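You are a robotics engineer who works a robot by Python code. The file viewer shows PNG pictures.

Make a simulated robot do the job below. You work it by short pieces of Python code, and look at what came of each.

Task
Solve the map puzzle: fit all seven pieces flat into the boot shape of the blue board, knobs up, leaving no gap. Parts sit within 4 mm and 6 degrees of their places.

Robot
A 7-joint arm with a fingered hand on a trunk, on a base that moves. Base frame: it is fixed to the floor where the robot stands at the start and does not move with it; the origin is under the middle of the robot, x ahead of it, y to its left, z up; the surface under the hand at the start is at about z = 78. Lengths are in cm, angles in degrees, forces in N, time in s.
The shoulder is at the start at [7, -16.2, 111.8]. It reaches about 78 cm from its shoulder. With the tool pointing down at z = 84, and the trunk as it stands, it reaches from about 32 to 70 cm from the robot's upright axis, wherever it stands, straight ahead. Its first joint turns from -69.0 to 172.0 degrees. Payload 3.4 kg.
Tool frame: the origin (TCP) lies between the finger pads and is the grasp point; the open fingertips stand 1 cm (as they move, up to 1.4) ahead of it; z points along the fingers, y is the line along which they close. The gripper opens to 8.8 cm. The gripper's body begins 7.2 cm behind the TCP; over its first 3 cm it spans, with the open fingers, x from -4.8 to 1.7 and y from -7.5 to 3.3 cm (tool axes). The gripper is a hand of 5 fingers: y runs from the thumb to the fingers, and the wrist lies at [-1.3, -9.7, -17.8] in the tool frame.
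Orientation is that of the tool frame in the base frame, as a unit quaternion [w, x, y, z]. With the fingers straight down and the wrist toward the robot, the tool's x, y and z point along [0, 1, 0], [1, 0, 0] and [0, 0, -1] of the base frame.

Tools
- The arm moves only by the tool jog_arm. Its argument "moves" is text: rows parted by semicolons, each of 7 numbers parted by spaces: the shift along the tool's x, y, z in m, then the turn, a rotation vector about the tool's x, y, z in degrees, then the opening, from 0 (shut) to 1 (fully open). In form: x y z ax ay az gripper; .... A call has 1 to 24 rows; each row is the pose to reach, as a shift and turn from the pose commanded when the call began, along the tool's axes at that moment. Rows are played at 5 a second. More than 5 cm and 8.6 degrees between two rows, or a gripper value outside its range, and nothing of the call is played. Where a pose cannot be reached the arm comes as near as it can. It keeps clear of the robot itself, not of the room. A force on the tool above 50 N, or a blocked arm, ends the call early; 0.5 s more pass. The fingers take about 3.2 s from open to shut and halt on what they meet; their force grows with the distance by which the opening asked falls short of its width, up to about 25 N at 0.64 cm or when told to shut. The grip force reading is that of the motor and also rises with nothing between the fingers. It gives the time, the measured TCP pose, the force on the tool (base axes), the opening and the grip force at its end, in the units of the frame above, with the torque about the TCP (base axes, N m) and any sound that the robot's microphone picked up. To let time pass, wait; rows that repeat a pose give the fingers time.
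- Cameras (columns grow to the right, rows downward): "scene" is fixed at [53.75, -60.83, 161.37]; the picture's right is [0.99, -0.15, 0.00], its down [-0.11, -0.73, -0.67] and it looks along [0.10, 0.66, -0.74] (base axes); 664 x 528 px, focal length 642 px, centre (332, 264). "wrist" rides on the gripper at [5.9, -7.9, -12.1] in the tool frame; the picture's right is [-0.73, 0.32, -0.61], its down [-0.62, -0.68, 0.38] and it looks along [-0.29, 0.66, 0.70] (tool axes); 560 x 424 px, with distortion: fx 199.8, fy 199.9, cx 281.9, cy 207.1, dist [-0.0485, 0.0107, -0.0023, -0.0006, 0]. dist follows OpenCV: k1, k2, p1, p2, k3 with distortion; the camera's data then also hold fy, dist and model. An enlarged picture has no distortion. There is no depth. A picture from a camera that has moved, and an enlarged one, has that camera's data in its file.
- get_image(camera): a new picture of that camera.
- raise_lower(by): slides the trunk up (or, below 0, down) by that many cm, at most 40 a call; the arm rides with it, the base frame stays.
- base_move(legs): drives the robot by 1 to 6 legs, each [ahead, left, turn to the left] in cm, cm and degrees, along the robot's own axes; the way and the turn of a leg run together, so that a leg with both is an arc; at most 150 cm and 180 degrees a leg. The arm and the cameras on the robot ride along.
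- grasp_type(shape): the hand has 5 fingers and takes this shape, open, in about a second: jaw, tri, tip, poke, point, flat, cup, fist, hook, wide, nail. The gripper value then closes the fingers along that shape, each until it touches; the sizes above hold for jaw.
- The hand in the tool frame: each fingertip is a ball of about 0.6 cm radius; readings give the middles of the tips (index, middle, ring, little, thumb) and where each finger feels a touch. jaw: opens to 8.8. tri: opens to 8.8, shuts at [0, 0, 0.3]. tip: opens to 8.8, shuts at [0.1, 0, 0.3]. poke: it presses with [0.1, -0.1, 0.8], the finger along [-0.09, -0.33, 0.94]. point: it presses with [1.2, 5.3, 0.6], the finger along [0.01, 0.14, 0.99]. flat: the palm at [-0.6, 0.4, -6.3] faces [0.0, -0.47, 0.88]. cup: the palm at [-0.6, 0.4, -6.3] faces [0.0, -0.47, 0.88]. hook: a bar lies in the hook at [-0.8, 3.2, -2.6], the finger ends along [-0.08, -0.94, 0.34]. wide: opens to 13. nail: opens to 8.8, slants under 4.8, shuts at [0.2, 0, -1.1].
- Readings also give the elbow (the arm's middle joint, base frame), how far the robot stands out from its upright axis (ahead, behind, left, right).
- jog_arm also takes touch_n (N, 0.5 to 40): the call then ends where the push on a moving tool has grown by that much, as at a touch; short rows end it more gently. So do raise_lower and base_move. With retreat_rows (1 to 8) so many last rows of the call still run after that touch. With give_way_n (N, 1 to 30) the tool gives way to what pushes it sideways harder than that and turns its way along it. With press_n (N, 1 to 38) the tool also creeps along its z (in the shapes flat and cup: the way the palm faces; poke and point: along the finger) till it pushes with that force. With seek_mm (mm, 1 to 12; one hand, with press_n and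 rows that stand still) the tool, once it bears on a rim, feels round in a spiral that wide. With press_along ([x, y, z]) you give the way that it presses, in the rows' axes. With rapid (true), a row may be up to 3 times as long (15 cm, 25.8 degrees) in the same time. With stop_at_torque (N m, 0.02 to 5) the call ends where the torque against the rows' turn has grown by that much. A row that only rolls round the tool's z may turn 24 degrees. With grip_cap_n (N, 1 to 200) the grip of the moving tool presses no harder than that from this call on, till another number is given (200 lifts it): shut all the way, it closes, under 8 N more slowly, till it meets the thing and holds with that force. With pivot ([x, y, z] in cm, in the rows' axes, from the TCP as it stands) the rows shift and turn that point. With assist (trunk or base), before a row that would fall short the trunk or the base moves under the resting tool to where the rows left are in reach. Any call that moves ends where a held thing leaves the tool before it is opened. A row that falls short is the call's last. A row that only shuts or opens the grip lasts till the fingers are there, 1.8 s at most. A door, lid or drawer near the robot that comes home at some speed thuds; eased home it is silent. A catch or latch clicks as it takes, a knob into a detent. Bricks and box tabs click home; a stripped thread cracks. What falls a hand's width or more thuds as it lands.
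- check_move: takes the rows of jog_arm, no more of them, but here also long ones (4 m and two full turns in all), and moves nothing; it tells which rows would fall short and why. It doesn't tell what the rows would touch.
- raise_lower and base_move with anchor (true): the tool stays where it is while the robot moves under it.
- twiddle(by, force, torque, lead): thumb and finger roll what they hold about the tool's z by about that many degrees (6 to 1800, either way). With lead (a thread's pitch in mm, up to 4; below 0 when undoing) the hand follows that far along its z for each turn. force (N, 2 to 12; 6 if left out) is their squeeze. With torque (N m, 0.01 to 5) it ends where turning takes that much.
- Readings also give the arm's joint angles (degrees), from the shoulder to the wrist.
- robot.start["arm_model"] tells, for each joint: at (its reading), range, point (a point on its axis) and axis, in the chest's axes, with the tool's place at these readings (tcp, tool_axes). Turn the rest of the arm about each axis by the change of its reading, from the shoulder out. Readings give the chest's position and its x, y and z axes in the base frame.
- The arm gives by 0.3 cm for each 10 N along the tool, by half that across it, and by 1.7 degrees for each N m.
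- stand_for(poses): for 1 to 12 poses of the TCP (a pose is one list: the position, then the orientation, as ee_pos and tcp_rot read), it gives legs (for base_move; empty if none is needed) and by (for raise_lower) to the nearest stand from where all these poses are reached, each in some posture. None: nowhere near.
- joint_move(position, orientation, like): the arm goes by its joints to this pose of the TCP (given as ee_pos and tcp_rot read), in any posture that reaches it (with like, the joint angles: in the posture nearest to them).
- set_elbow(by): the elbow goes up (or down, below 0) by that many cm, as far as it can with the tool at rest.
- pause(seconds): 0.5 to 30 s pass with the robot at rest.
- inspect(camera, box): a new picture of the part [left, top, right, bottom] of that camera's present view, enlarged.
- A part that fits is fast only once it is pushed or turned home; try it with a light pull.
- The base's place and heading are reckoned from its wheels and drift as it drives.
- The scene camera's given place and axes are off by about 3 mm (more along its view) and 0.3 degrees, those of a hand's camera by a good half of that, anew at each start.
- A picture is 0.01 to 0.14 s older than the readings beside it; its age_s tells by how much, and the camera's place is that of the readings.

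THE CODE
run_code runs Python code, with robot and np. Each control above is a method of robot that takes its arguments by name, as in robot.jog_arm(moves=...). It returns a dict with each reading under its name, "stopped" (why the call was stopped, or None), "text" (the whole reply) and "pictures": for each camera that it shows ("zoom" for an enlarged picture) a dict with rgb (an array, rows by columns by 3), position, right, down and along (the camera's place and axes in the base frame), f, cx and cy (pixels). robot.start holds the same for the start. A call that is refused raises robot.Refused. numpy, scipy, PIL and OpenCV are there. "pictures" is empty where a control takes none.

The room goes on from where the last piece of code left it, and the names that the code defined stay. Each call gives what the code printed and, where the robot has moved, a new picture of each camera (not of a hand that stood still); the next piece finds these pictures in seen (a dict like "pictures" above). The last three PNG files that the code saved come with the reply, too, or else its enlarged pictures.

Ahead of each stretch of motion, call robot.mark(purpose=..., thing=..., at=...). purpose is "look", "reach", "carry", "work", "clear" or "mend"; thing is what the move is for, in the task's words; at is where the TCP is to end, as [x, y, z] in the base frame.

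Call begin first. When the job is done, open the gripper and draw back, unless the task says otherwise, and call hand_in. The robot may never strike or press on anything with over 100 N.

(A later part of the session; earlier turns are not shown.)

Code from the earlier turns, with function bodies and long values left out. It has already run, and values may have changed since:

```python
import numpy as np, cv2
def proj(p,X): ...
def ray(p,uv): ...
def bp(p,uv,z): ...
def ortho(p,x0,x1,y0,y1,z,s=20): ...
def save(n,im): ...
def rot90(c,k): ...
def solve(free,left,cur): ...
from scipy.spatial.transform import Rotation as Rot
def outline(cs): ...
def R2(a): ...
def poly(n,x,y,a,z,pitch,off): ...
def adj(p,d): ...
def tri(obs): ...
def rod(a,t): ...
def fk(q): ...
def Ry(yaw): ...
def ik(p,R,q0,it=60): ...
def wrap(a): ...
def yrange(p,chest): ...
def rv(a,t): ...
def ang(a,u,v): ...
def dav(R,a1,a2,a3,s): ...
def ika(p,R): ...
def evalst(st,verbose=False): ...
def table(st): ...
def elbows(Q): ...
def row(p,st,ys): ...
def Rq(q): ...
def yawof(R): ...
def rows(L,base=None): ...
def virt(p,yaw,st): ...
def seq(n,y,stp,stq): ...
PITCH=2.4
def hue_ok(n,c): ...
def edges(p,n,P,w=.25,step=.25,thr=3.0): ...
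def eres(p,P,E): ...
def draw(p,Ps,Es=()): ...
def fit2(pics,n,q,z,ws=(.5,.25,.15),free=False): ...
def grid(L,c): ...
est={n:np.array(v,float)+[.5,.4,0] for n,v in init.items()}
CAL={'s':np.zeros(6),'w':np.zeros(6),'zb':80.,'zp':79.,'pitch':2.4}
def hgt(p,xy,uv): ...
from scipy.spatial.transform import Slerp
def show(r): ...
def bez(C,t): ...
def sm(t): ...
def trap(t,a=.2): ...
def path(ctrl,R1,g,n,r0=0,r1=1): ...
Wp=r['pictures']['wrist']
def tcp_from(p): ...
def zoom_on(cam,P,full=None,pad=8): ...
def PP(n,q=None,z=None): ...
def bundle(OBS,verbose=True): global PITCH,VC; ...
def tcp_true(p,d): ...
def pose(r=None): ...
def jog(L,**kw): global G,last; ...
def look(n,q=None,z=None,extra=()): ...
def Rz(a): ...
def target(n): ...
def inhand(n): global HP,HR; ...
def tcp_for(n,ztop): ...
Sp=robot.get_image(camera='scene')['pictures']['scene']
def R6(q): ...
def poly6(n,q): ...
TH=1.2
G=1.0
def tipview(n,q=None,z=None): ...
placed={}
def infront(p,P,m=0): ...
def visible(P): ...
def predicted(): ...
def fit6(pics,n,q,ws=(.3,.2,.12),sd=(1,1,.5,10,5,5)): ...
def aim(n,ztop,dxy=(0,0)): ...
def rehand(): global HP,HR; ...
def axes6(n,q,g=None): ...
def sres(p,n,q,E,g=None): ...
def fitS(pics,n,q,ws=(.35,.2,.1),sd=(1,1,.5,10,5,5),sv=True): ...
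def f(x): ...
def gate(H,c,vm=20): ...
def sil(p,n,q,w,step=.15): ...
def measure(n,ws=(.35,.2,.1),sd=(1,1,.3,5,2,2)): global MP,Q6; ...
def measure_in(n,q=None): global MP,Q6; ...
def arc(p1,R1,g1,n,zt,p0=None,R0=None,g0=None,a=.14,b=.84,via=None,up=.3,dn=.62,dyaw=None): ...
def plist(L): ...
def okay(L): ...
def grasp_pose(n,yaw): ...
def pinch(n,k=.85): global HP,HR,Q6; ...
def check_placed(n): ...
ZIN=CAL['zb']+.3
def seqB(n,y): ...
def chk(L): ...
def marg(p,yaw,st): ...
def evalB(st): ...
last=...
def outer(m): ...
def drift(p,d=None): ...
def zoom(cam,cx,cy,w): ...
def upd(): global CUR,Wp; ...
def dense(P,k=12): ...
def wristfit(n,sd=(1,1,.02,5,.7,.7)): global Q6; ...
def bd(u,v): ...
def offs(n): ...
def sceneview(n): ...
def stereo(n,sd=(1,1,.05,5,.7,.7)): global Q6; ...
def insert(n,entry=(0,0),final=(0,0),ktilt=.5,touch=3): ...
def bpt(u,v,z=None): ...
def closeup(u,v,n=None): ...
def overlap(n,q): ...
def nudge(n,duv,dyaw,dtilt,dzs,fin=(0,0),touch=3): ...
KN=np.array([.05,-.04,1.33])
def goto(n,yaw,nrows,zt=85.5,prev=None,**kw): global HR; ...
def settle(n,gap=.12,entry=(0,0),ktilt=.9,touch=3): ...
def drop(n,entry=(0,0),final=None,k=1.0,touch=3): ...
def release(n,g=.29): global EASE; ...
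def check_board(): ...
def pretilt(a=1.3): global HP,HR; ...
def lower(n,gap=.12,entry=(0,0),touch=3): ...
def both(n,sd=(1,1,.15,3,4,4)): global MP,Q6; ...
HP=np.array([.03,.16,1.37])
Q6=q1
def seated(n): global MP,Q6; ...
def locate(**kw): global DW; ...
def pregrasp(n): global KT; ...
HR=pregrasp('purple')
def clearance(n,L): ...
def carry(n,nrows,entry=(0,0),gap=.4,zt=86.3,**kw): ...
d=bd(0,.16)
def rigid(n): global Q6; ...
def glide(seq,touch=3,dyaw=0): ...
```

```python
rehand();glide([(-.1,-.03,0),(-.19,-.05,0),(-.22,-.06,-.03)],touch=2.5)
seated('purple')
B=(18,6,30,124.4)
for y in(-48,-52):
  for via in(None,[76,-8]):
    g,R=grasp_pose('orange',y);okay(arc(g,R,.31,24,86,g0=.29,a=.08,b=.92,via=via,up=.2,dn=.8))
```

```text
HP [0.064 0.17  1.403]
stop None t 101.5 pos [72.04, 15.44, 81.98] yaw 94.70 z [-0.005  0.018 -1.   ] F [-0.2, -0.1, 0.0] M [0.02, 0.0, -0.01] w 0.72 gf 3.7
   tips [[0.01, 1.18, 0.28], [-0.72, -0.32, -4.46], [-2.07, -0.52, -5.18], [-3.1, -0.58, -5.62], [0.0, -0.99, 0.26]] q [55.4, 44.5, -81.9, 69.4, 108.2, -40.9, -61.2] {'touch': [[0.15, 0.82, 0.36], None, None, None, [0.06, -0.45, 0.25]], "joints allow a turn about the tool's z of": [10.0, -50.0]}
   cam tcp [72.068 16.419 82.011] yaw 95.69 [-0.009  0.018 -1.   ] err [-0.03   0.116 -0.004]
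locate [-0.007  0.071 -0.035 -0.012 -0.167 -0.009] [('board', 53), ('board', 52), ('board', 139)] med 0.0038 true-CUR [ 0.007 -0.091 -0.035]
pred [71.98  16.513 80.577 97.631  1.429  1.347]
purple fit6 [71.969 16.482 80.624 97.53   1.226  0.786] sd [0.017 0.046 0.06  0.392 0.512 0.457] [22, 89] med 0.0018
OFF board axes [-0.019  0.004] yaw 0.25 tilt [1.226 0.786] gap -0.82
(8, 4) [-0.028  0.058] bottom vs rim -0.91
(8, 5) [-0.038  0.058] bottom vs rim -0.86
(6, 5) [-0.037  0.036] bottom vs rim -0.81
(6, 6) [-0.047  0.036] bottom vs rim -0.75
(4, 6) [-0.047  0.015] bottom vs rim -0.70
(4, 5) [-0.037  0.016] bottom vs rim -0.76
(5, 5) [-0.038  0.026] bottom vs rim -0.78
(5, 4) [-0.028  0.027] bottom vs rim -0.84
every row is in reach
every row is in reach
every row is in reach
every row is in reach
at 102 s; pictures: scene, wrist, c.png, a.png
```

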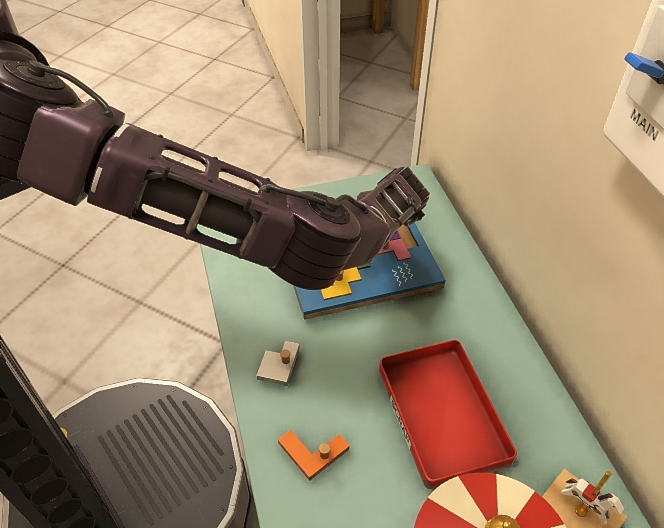

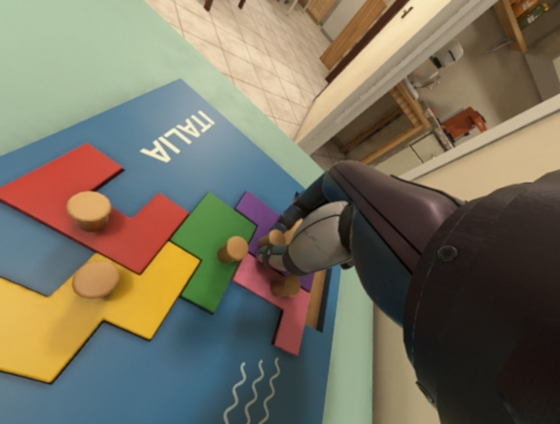

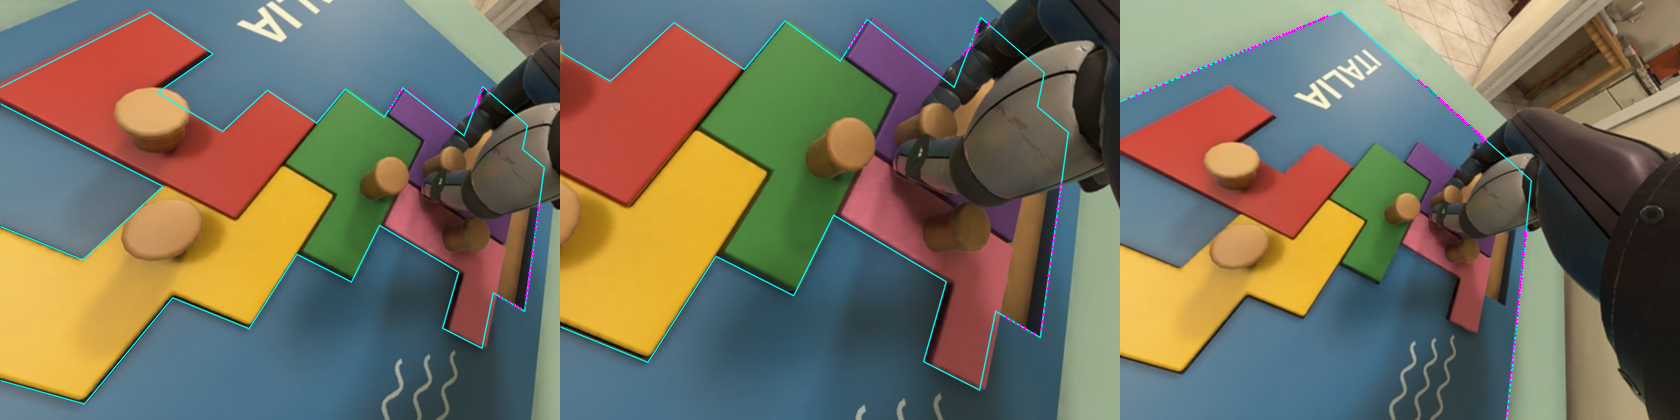

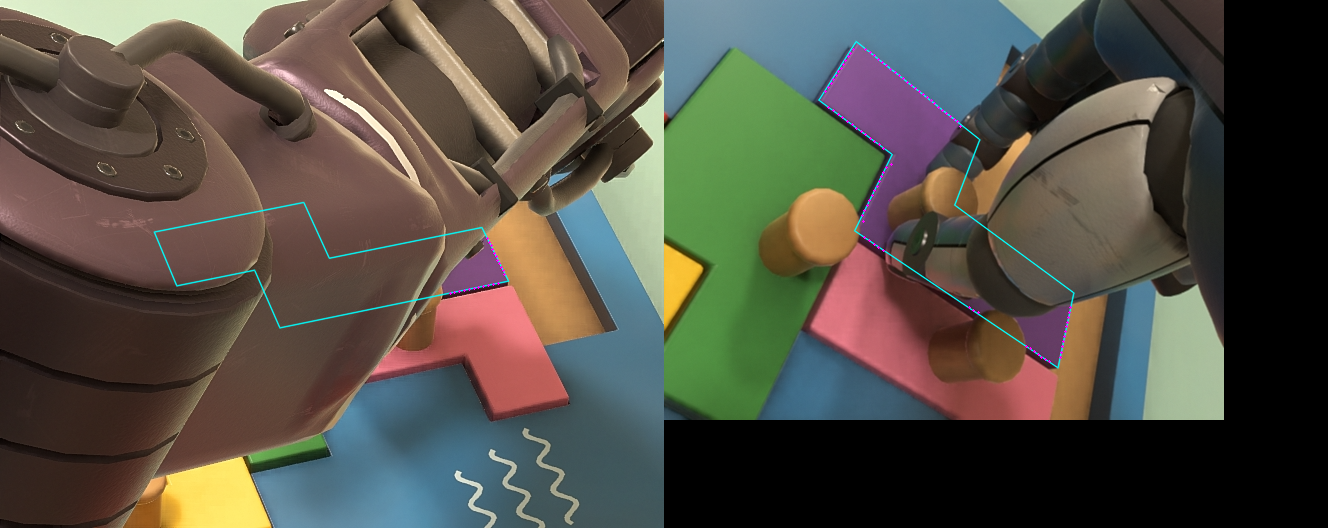

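```python
def arc(p1,R1,g1,n,zt,p0=None,R0=None,g0=None,a=.14,b=.84,via=None,up=.3,dn=.62,ra=None,rb=None,re=.15):
    p0=CUR[0] if p0 is None else p0;R0=CUR[1] if R0 is None else R0;g0=G if g0 is None else g0
    ra=a if ra is None else ra;rb=b if rb is None else rb
    S=Slerp([0,1],Rot.from_matrix([R0,R1]));L=[]
    for i in range(1,n+1):
        t=i/n;u=trap((t-a)/(b-a),.3);ur=trap((t-ra)/(rb-ra),re)
        xy=bez([p0[:2]]+([via] if via is not None else [])+[p1[:2]],u)
        z=p0[2]+(zt-p0[2])*sm(t/up)+(p1[2]-zt)*sm((t-dn)/(1-dn))
        L.append((np.r_[xy,z],S(ur).as_matrix(),g0+(g1-g0)*u))
    return L
kw=dict(a=.1,b=.84,ra=.1,rb=1,re=.15,up=.2,dn=.72,via=[70,-5])
g,R=grasp_pose('orange',-50);L=arc(g,R,.31,24,86,g0=.29,**kw);plist(L)
t=target('orange');R2_=Ry(-50+wrap(t[2]-est['orange'][2]))
ok=okay(L[3::4]+[(g+[0,0,6],R,0),(np.array([70,-3,87]),Ry(28),0),(np.r_[t[:2],86.5],R2_,0),(np.r_[t[:2]+[.3,.3],81.6],R2_,0)])
if ok:
    goto('orange',-50,24,zt=86,prev='purple',**kw);print(last['elbow'])
    save('b.png',grid([check_placed(n) for n in['purple','pink','yellow','red']],2))
```

```text
[[ 72.07  16.42  82.46  95.69   0.29]
 [ 72.07  16.42  83.51  95.69   0.29]
 [ 72.06  16.3   84.74  95.25   0.29]
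 [ 71.99  15.59  85.7   92.55   0.29]
 [ 71.83  14.25  86.    87.41   0.29]
 [ 71.58  12.28  86.    79.97   0.29]
 [ 71.18   9.7   86.    72.04   0.29]
 [ 70.59   6.58  86.    64.1    0.29]
 [ 69.86   3.35  86.    56.17   0.3 ]
 [ 69.01   0.19  86.    48.23   0.3 ]
 [ 68.04  -2.91  86.    40.3    0.3 ]
 [ 66.96  -5.94  86.    32.36   0.3 ]
 [ 65.76  -8.91  86.    24.43   0.3 ]
 [ 64.44 -11.82  86.    16.49   0.3 ]
 [ 63.02 -14.65  86.     8.56   0.31]
 [ 61.67 -17.08  86.     0.62   0.31]
 [ 60.55 -18.96  86.    -7.31   0.31]
 [ 59.7  -20.3   85.82 -15.25   0.31]
 [ 59.15 -21.13  85.1  -23.18   0.31]
 [ 58.93 -21.46  84.02 -31.12   0.31]
 [ 58.93 -21.47  82.79 -38.98   0.31]
 [ 58.93 -21.47  81.65 -45.1    0.31]
 [ 58.93 -21.47  80.8  -48.78   0.31]
 [ 58.93 -21.47  80.47 -50.     0.31]]
every row is in reach
every row is in reach
stop None t 102.8 pos [72.05, 15.44, 82.0] yaw 94.70 z [-0.005  0.018 -1.   ] F [-0.6, 0.0, -0.3] M [0.02, -0.01, -0.01] w 2.62 gf 0.0
   tips [[-0.01, 1.91, 0.28], [-0.68, -0.39, -4.02], [-2.1, -0.56, -4.78], [-3.1, -0.5, -5.35], [0.01, -1.85, 0.23]] q [55.4, 44.5, -81.9, 69.4, 108.2, -41.0, -61.2] {'mean force': [0.01, 0.09, -0.27], "joints allow a turn about the tool's z of": [10.0, -50.0]}
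   cam tcp [72.066 16.422 82.032] yaw 95.69 [-0.009  0.018 -1.   ] err [-0.003  0.003  0.021]
stop None t 108.6 pos [58.23, -22.51, 80.41] yaw -50.74 z [ 0.008  0.001 -1.   ] F [-0.3, -0.4, -0.7] M [0.02, 0.02, 0.0] w 2.74 gf 0.1
   tips [[0.02, 2.02, 0.32], [-0.68, -0.39, -4.02], [-2.19, -0.58, -4.66], [-3.11, -0.61, -5.29], [-0.09, -1.96, 0.2]] q [23.7, 85.5, -89.9, 118.5, 13.3, -71.1, 153.2] {"joints allow a turn about the tool's z of": [40.0, -90.0]}
   cam tcp [ 58.823 -21.797  80.212] yaw -49.82 [ 0.011  0.002 -1.   ] err [-0.107 -0.327 -0.259]
no board in view
orange fitS [ 58.955 -21.394  79.089  30.748  -0.003  -0.002] sd [0.005 0.008 0.012 0.075 0.049 0.05 ] [140] med 0.0021
moved [ 0.012  0.013 -0.053 -0.245 -0.003 -0.002] knob in tool [ 0.35  -0.229  1.126]
[48.42, -30.41, 119.73]
purple placed off (board axes) [-0.01  -0.054] yaw -0.00 86 0.0083
pink placed off (board axes) [ 0.031 -0.053] yaw 0.03 77 0.0038
yellow placed off (board axes) [-0.045  0.022] yaw -0.02 90 0.0024
red placed off (board axes) [-0.034 -0.034] yaw 0.13 84 0.0071
at 109 s; pictures: scene, wrist, a.png, b.png
```

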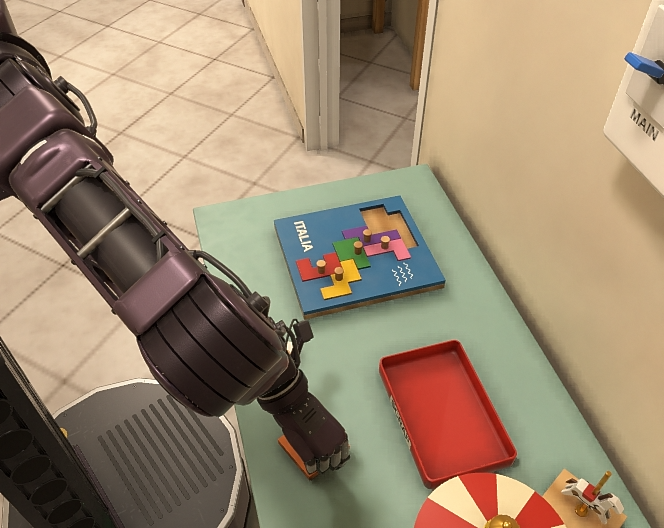

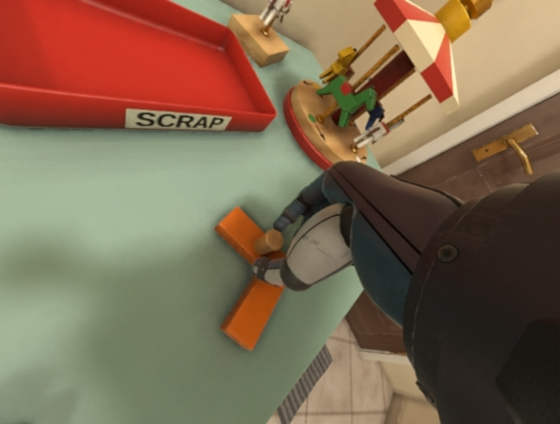

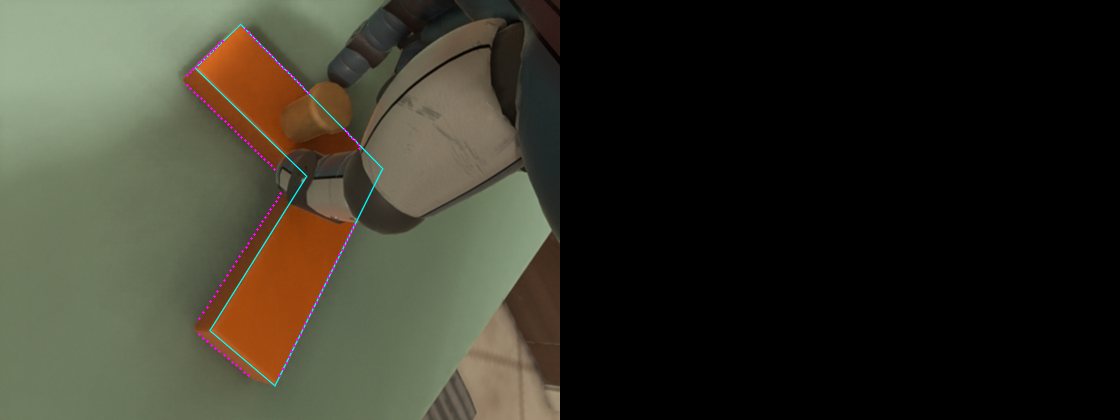

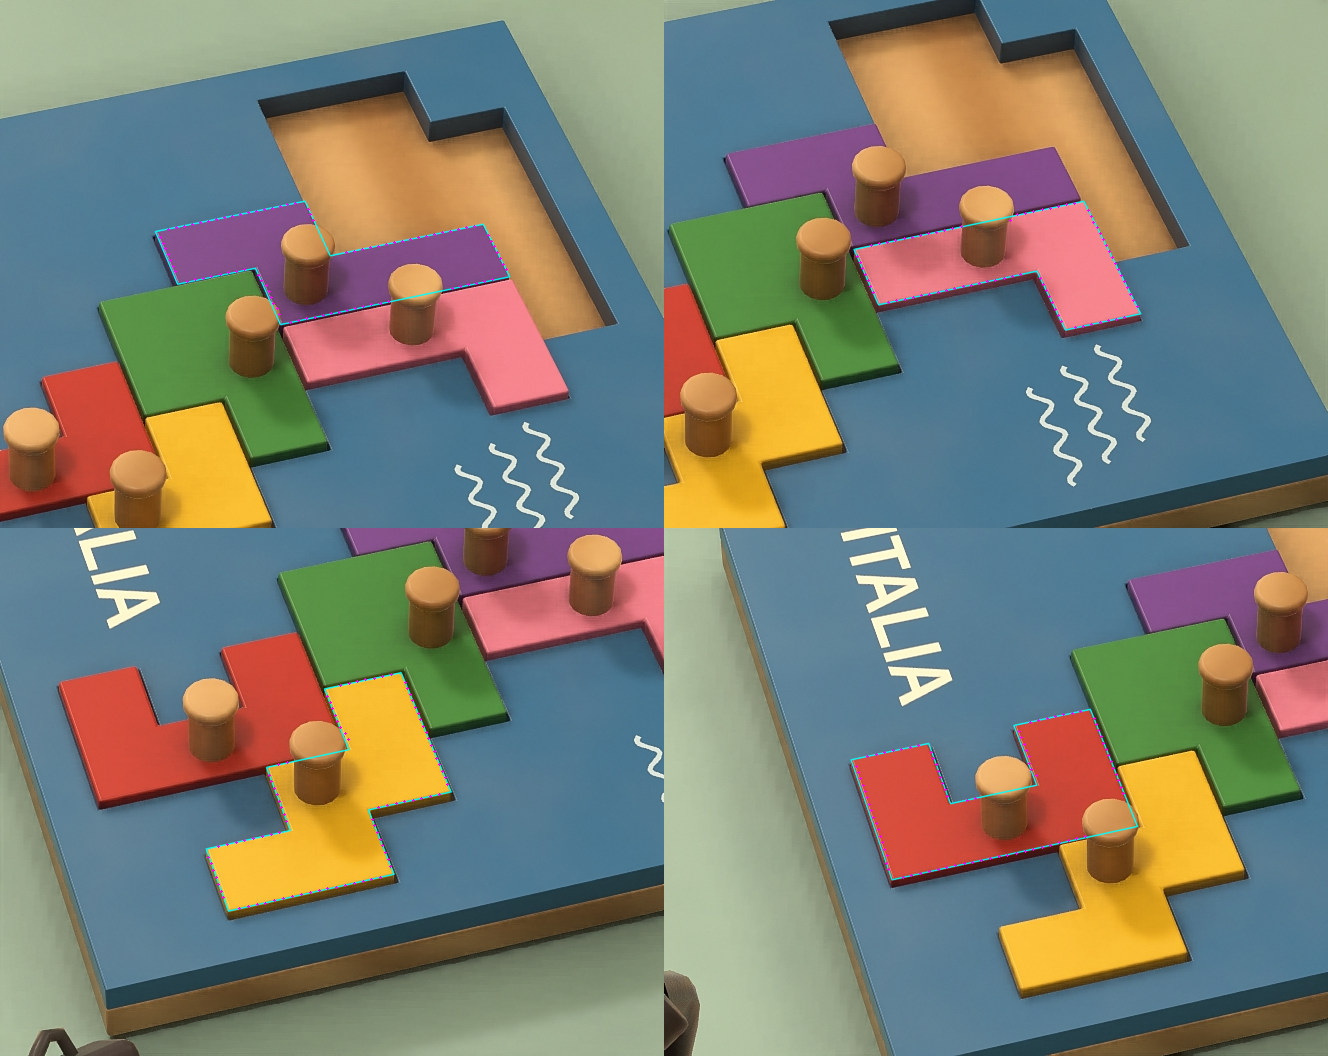

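```python
d=(KT-KN)*[.85,.8,.7];p=CUR[0]+CUR[1]@d;R=CUR[1]
jog([(CUR[0]*.4+p*.6,R,.29),(p,R,.25),(p,R,0),(p,R,0)],grip_cap_n=5)
locate();HR=pregrasp('orange');HP=KT.copy()
if abs(KT[0]-KN[0])<.15:
    pretilt(.3)
    if carry('orange',24,entry=(.03,.25),gap=.75,zt=86.6,a=.08,b=.82,ra=.01,rb=.88,re=.11,up=.22,dn=.8,via=[70,-5]):
        locate();stereo('orange',(1,1,.03,5,1.5,1.5));overlap('orange',Q6)
```

```text
stop None t 111.0 pos [58.48, -21.99, 80.51] yaw -50.74 z [ 0.008  0.001 -1.   ] F [-0.8, -0.8, 0.7] M [0.01, 0.02, 0.0] w 0.9 gf 5.1
   tips [[0.07, 0.85, 0.28], [-0.64, -0.28, -4.58], [-2.04, -0.58, -5.12], [-3.09, -0.71, -5.57], [0.05, -1.2, 0.17]] q [24.2, 85.4, -89.4, 118.9, 13.9, -71.8, 152.6] {'mean force': [-0.19, 0.23, 0.34], 'touch': [[0.07, 0.65, 0.24], None, None, None, [-0.07, -0.73, 0.24]], "joints allow a turn about the tool's z of": [40.0, -90.0]}
   cam tcp [ 58.846 -21.388  80.436] yaw -49.82 [ 0.01   0.003 -1.   ] err [-0.073  0.129  0.079]
no board in view
orange fitS [ 58.763 -21.343  79.093  31.061   0.003  -0.002] sd [0.005 0.009 0.013 0.08  0.049 0.05 ] [143] med 0.0035
moved [-0.179  0.065 -0.049  0.069  0.003 -0.002] knob in tool [-0.047 -0.093  1.343]
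clear of knobs by 1.10
every row is in reach
stop None t 116.9 pos [76.89, 18.78, 83.41] yaw 105.06 z [-0.018  0.002 -1.   ] F [0.0, 0.0, 1.0] M [0.02, -0.01, 0.0] w 0.98 gf 5.0
   tips [[0.16, 0.95, 0.4], [-0.63, -0.16, -4.81], [-2.08, -0.4, -5.44], [-3.06, -0.45, -5.78], [0.12, -1.15, 0.19]] q [61.0, 26.4, -74.7, 34.2, 113.9, -62.0, -85.7] {'touch': [[0.13, 0.77, 0.29], None, None, None, [0.12, -0.56, 0.19]], "joints allow a turn about the tool's z of": [30.0, 0.0]}
   cam tcp [76.787 19.905 83.322] yaw 106.08 [-0.021  0.    -1.   ] err [ 0.4    0.111 -0.219]
locate [-0.108 -0.015 -0.056  0.021 -0.039 -0.043] [('board', 7), ('board', 34), ('board', 109)] med 0.0026 true-CUR [-0.093 -0.089 -0.023]
pred [  76.737   19.734   81.955 -173.033   -0.351    0.521]
orange fitS [  76.665   19.751   81.955 -174.099   -2.408    1.425] sd [0.005 0.007 0.008 0.115 0.205 0.151] [124, 125] med 0.0047
OFF board axes [0.253 0.251] yaw -1.38 tilt [-2.408  1.425] gap 0.51
(9, 6) [0.242 0.117] bottom vs rim 0.36
(6, 6) [0.247 0.291] bottom vs rim 0.57
(6, 5) [0.193 0.294] bottom vs rim 0.66
(8, 5) [0.19  0.175] bottom vs rim 0.52
(8, 3) [0.077 0.18 ] bottom vs rim 0.71
(9, 3) [0.075 0.124] bottom vs rim 0.64
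at 117 s; pictures: scene, wrist, c.png, a.png
```

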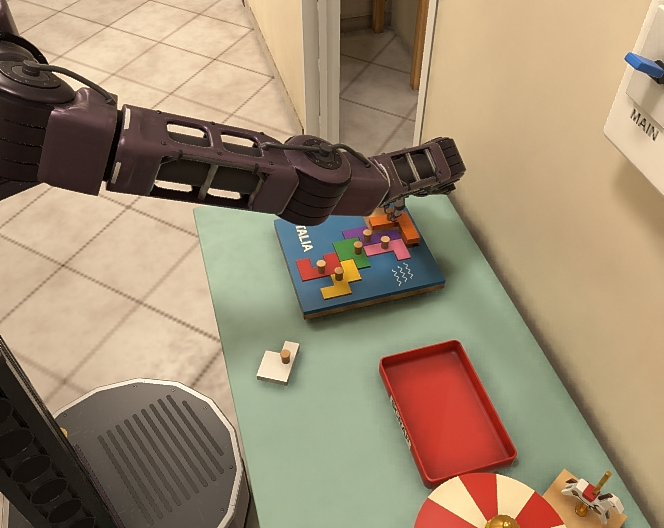

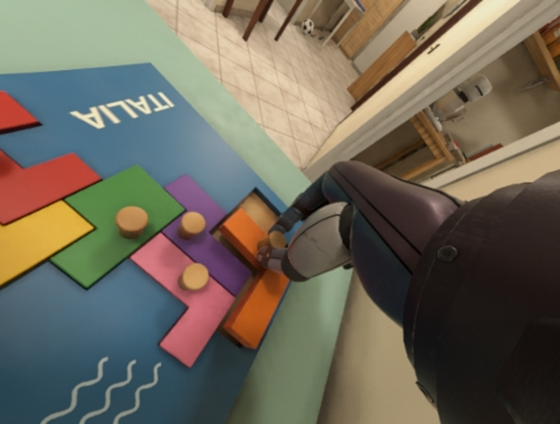

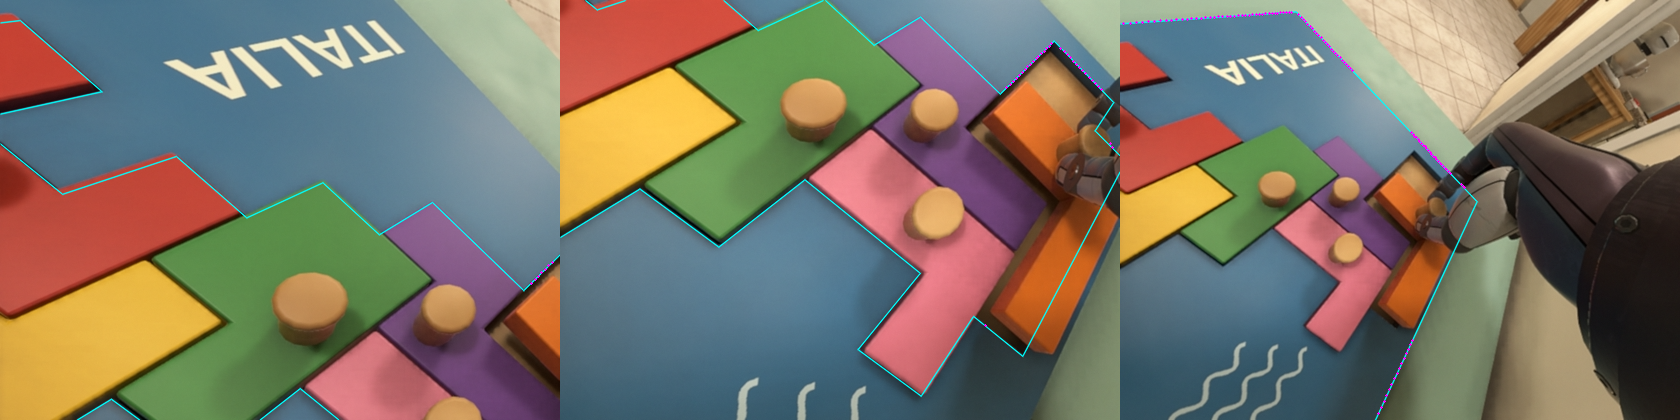

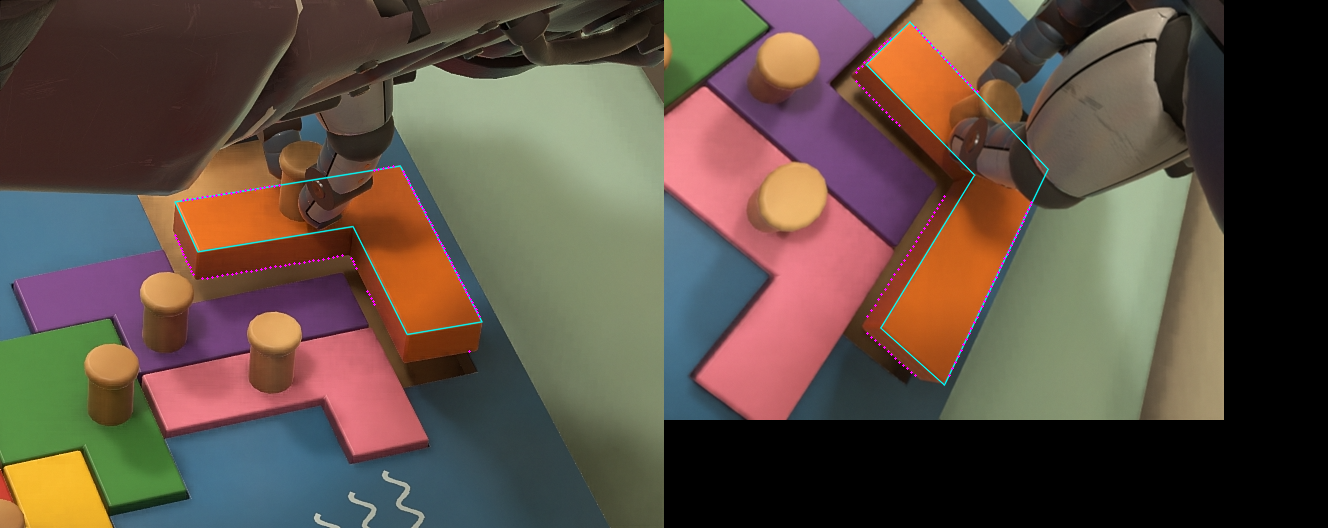

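```python
def settle(n,gap,entry,tilt,touch=2.5):
    t=target(n);c=CUR[0]+CUR[1]@HP
    w=np.radians([tilt[0]-Q6[4],tilt[1]-Q6[5],wrap(t[2]-Q6[3])]);d=np.r_[t[:2]+bd(*entry),CAL['zb']+TH+gap]-Q6[:3];L=[]
    for s,sz in[(.6,.05),(1,.3),(1,1)]:
        dR=Rot.from_rotvec(w*s).as_matrix();L.append((c+dR@(CUR[0]-c)+d*[s,s,sz],dR@CUR[1],0))
    jog(L,touch_n=touch)
rehand();settle('orange',.36,(0,.16),(-.3,1.42))
locate();stereo('orange',(.05,.05,.03,.5,.5,.5));overlap('orange',Q6)
```

```text
HP [ 0.019 -0.062  1.344]
stop None t 117.7 pos [76.57, 18.62, 83.22] yaw 106.91 z [-0.014  0.042 -0.999] F [0.4, -0.4, -0.5] M [0.01, 0.03, 0.01] w 0.73 gf 5.2
   tips [[0.16, 0.95, 0.4], [-0.63, -0.16, -4.81], [-2.08, -0.4, -5.44], [-3.06, -0.45, -5.78], [0.03, -1.2, 0.22]] q [59.9, 27.3, -73.1, 34.9, 115.1, -62.5, -89.0] {'touch': [[0.07, 0.6, 0.37], None, None, None, [0.01, -0.7, 0.18]], "joints allow a turn about the tool's z of": [30.0, 0.0]}
   cam tcp [76.463 19.673 83.309] yaw 107.73 [-0.019  0.041 -0.999] err [-0.083 -0.06   0.134]
locate [-0.089  0.019  0.004 -0.027 -0.061 -0.112] [('board', 2), ('board', 38), ('board', 126)] med 0.0025 true-CUR [-0.039 -0.061 -0.074]
pred [  76.401   19.6     81.889 -172.442   -0.098    1.262]
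orange fitS [  76.399   19.562   81.861 -172.82     0.282    1.71 ] sd [0.006 0.009 0.01  0.15  0.256 0.198] [91, 85] med 0.0038
OFF board axes [-0.034  0.098] yaw -0.10 tilt [0.282 1.71 ] gap 0.41
(9, 6) [-0.068  0.103] bottom vs rim 0.32
(6, 6) [-0.065  0.115] bottom vs rim 0.53
(6, 5) [-0.069  0.115] bottom vs rim 0.51
(8, 5) [-0.071  0.107] bottom vs rim 0.37
(8, 3) [-0.08   0.107] bottom vs rim 0.33
(9, 3) [-0.081  0.103] bottom vs rim 0.26
at 118 s; pictures: scene, wrist, c.png, a.png
```

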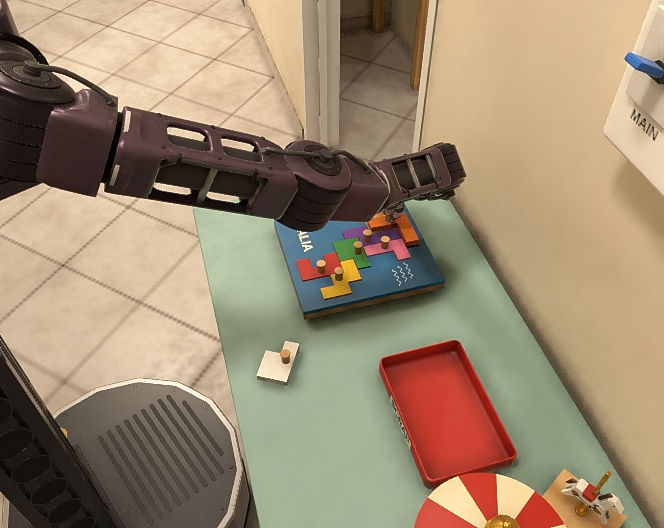

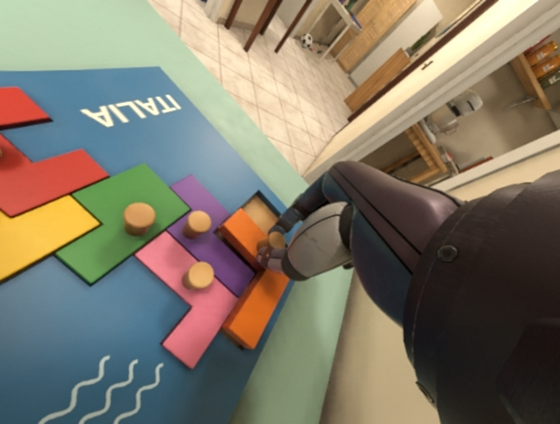

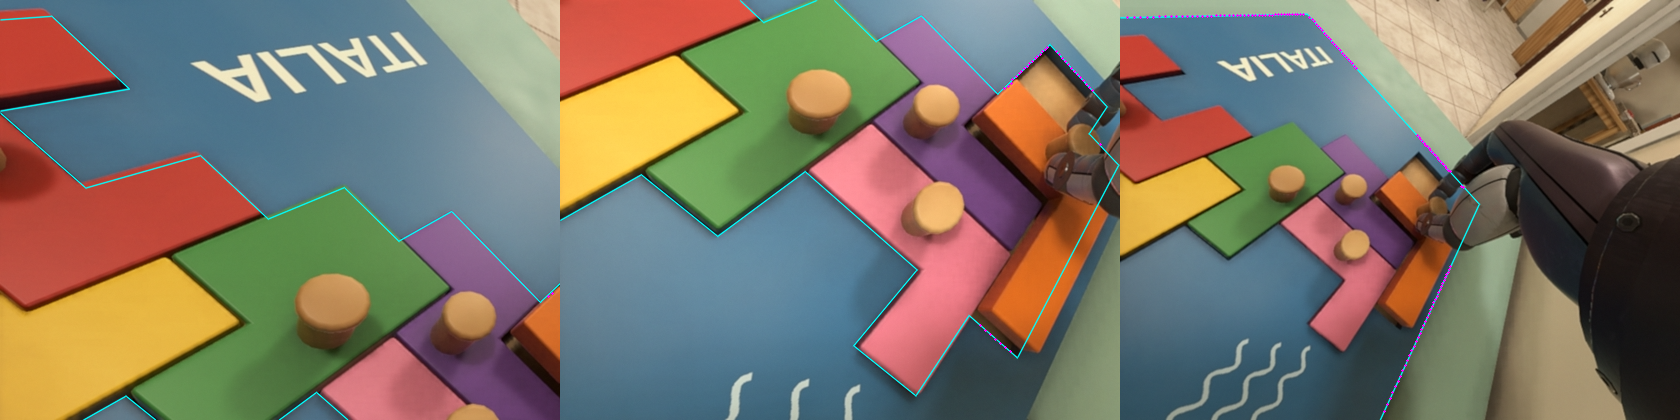

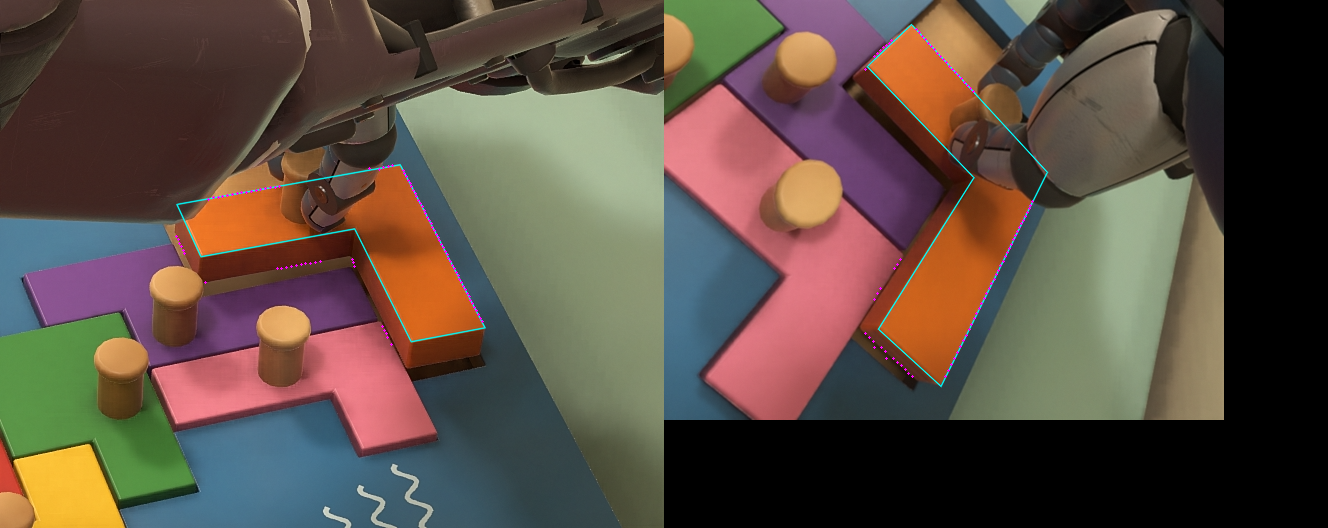

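```python
rehand();glide([(.04,0,-.02),(.04,0,-.12),(.04,0,-.22)],touch=2.5)
locate();rigid('orange')
```

```text
HP [ 0.031 -0.099  1.371]
stop None t 118.7 pos [76.66, 18.71, 83.03] yaw 106.90 z [-0.016  0.042 -0.999] F [0.3, 0.1, -0.8] M [0.01, 0.01, 0.0] w 0.71 gf 5.1
   tips [[0.16, 0.95, 0.4], [-0.63, -0.16, -4.81], [-2.08, -0.4, -5.44], [-3.06, -0.45, -5.78], [0.02, -1.3, 0.25]] q [59.9, 26.4, -72.8, 33.0, 115.3, -63.0, -90.1] {'touch': [[0.11, 0.63, 0.44], None, None, None, [-0.03, -0.57, 0.19]], "joints allow a turn about the tool's z of": [30.0, 0.0]}
   cam tcp [76.629 19.674 82.91 ] yaw 107.66 [-0.02   0.041 -0.999] err [ 0.127 -0.004 -0.179]
locate [-0.032 -0.094 -0.115  0.065 -0.104 -0.077] [('board', 4), ('board', 41), ('board', 131)] med 0.0021 true-CUR [-0.129 -0.063  0.087]
OFF board axes [0.04  0.089] yaw -0.17 tilt [0.298 1.733] gap 0.18
(9, 6) [0.006 0.09 ] bottom vs rim 0.08
(6, 6) [0.009 0.11 ] bottom vs rim 0.29
(6, 5) [0.002 0.11 ] bottom vs rim 0.27
(8, 5) [0.    0.096] bottom vs rim 0.13
(8, 3) [-0.015  0.097] bottom vs rim 0.09
(9, 3) [-0.016  0.09 ] bottom vs rim 0.02
at 119 s; pictures: scene, wrist, c.png, a.png
```

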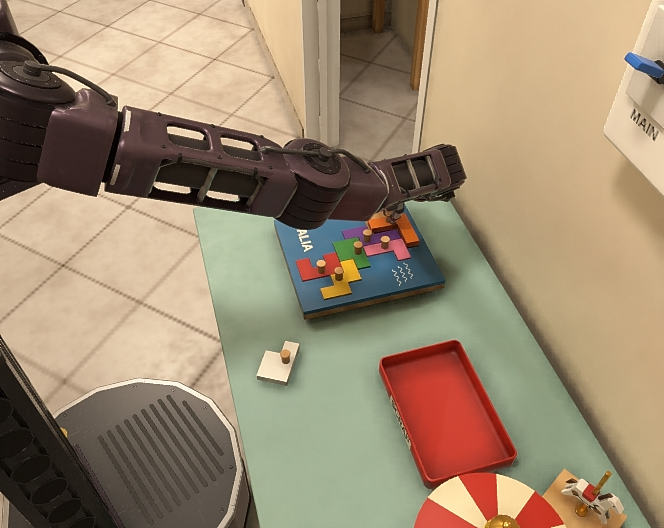

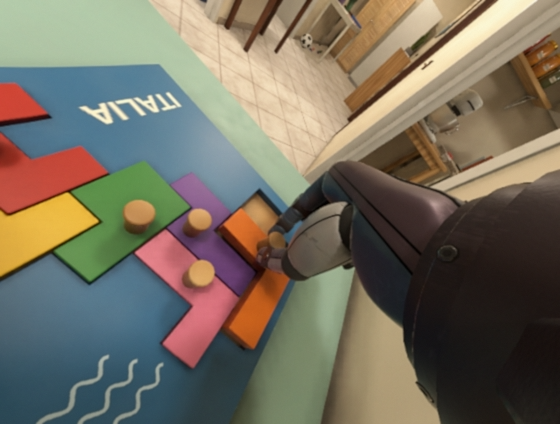

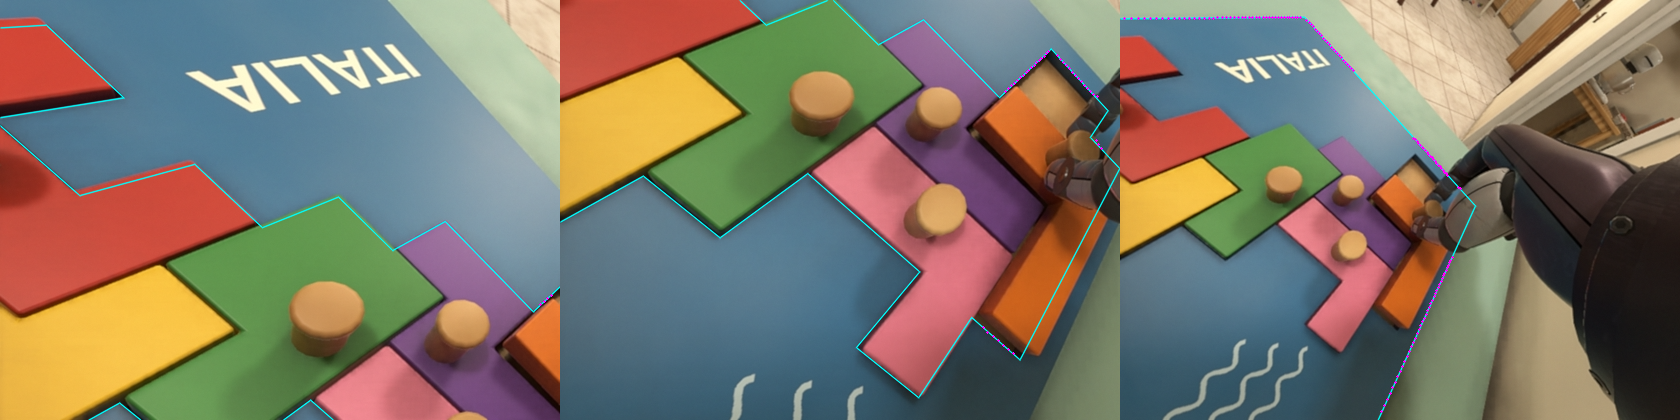

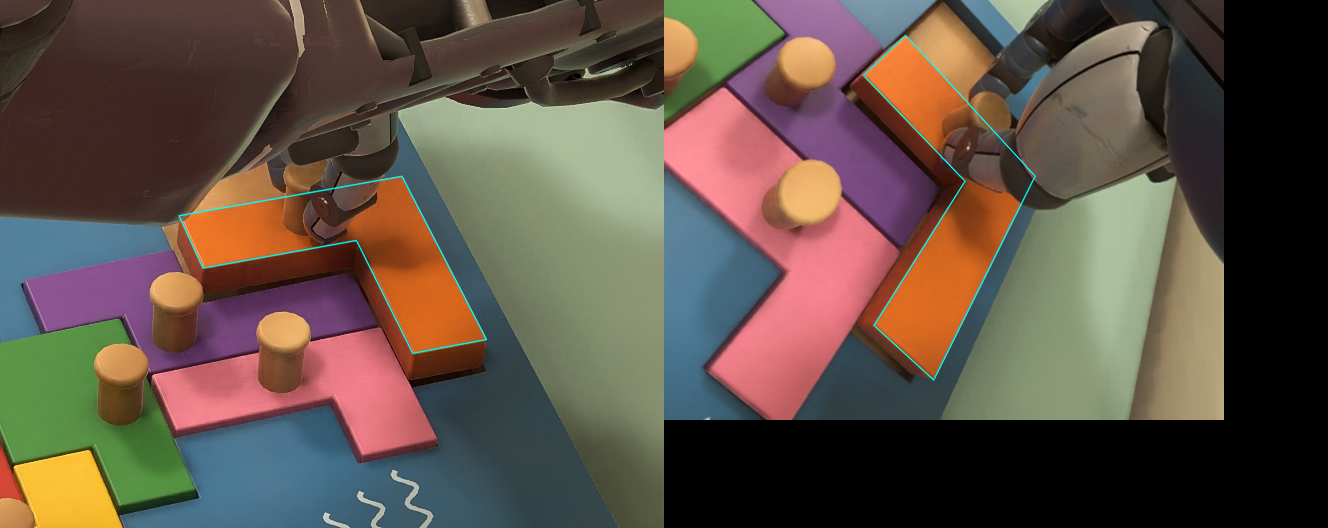

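```python
glide([(-.015,0,-.08),(-.02,0,-.22),(-.02,0,-.42),(-.02,-.05,-.65),(-.03,-.14,-.85),(-.04,-.2,-.97)],touch=3)
seated('orange')
```

```text
stop None t 120.4 pos [76.6, 18.61, 81.98] yaw 106.90 z [-0.018  0.042 -0.999] F [0.3, 0.0, 0.0] M [0.0, 0.03, -0.01] w 1.11 gf 3.0
   tips [[0.1, 0.97, 0.28], [-0.75, -0.32, -4.72], [-2.06, -0.59, -5.24], [-3.14, -0.52, -5.67], [-0.02, -1.14, 0.2]] q [59.2, 24.6, -72.0, 29.1, 115.6, -63.4, -92.8] {'touch': [[-0.01, 0.64, 0.33], None, None, None, [0.0, -0.61, 0.26]], "joints allow a turn about the tool's z of": [30.0, 0.0]}
   cam tcp [76.442 19.564 82.103] yaw 107.72 [-0.02   0.039 -0.999] err [-0.173  0.093  0.163]
locate [-0.1    0.058 -0.006  0.019 -0.04  -0.008] [('board', 5), ('board', 65), ('board', 124)] med 0.0031 true-CUR [-0.025 -0.083 -0.086]
pred [  76.389   19.431   80.643 -172.832    0.194    1.728]
orange fit6 [  76.506   19.567   80.642 -173.697    0.01     2.664] sd [0.016 0.038 0.04  0.177 0.277 0.263] [145, 134] med 0.0041
OFF board axes [0.073 0.09 ] yaw -0.98 tilt [0.01  2.664] gap -0.80
(9, 6) [0.033 0.037] bottom vs rim -0.96
(6, 6) [0.042 0.157] bottom vs rim -0.63
(6, 5) [0.002 0.157] bottom vs rim -0.65
(8, 5) [-0.003  0.076] bottom vs rim -0.87
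(8, 3) [-0.086  0.077] bottom vs rim -0.89
(9, 3) [-0.089  0.038] bottom vs rim -1.00
at 120 s; pictures: scene, wrist, c.png, a.png
```

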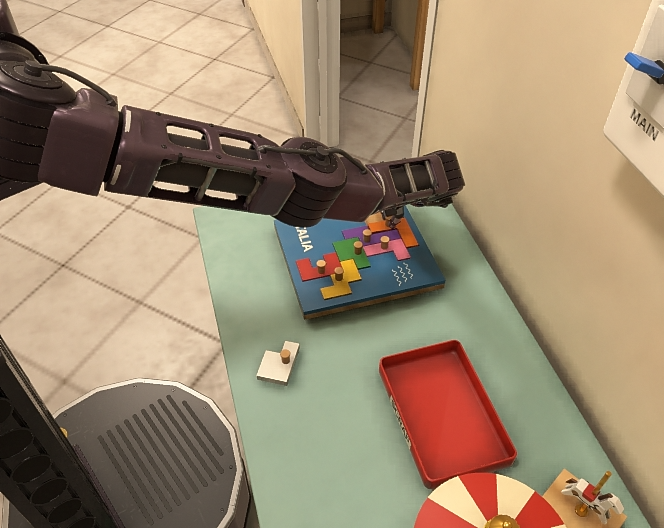

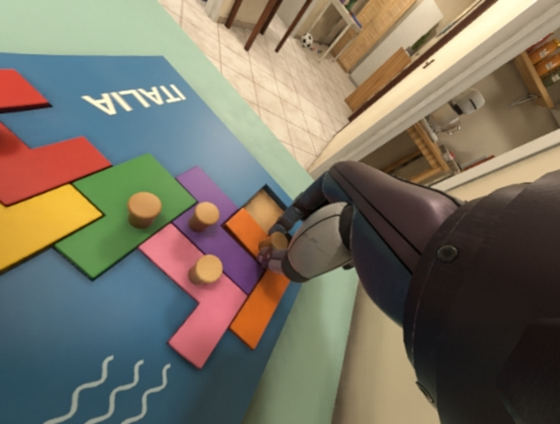

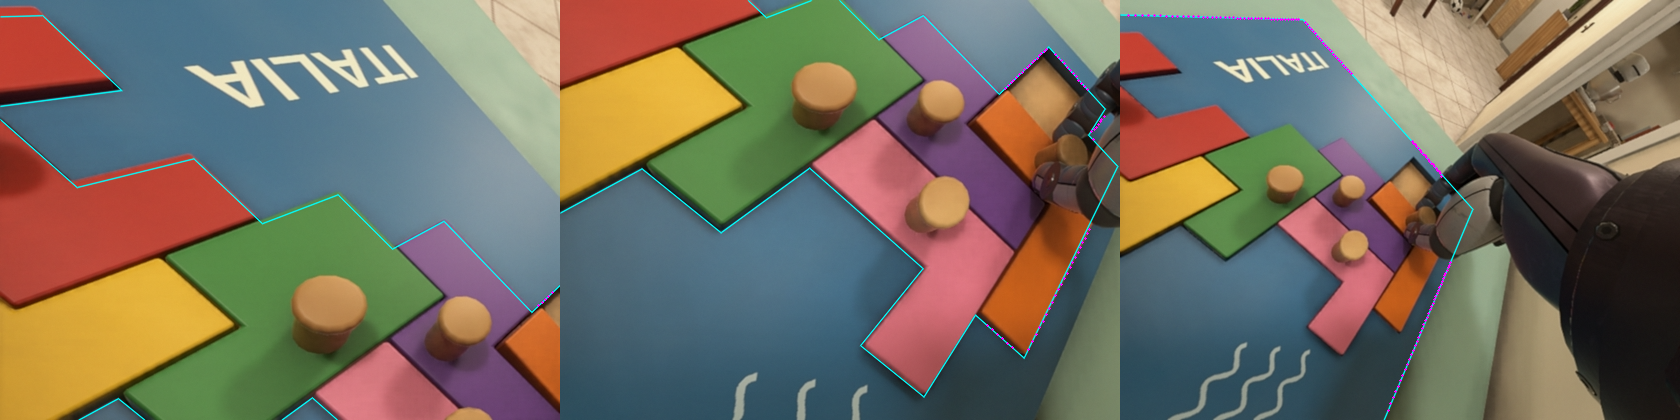

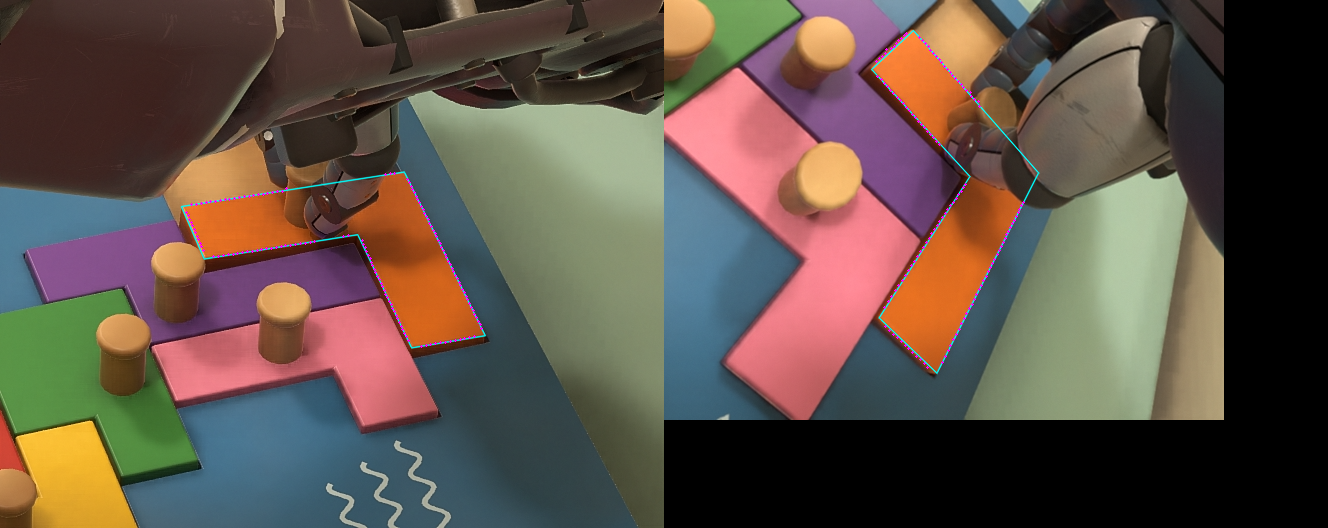

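```python
glide([(-.01,-.1,0),(-.02,-.18,-.01),(-.02,-.22,-.03)],touch=2.5,dyaw=.7)
seated('orange')
```

```text
stop None t 121.3 pos [76.52, 18.25, 82.02] yaw 107.26 z [-0.018  0.04  -0.999] F [-1.0, 1.7, 0.5] M [-0.01, -0.02, 0.01] w 1.18 gf 2.8
   tips [[0.18, 1.03, 0.34], [-0.74, -0.31, -4.47], [-2.17, -0.4, -5.16], [-3.02, -0.63, -5.65], [0.0, -1.02, 0.17]] q [59.3, 24.3, -71.8, 27.7, 115.8, -64.3, -94.2] {'touch': [[0.04, 0.82, 0.29], None, None, None, [0.02, -0.58, 0.26]], "joints allow a turn about the tool's z of": [30.0, 0.0]}
   cam tcp [76.386 19.329 81.809] yaw 108.31 [-0.022  0.039 -0.999] err [-0.064 -0.015 -0.264]
locate [ 0.079  0.008 -0.051  0.109 -0.021  0.041] [('board', 2), ('board', 60), ('board', 126)] med 0.0071 true-CUR [0.023 0.012 0.084]
pred [  76.377   19.291   80.519 -172.23     0.19     1.858]
orange fit6 [  76.56    19.649   80.409 -172.234    0.891    3.552] sd [0.018 0.044 0.045 0.269 0.446 0.329] [143, 119] med 0.0065
OFF board axes [0.137 0.164] yaw 0.48 tilt [0.891 3.552] gap -1.04
(9, 6) [0.05  0.224] bottom vs rim -1.22
(6, 6) [0.063 0.16 ] bottom vs rim -0.80
(6, 5) [0.081 0.16 ] bottom vs rim -0.85
(8, 5) [0.072 0.204] bottom vs rim -1.14
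(8, 3) [0.109 0.206] bottom vs rim -1.25
(9, 3) [0.105 0.226] bottom vs rim -1.39
at 121 s; pictures: scene, wrist, c.png, a.png
```

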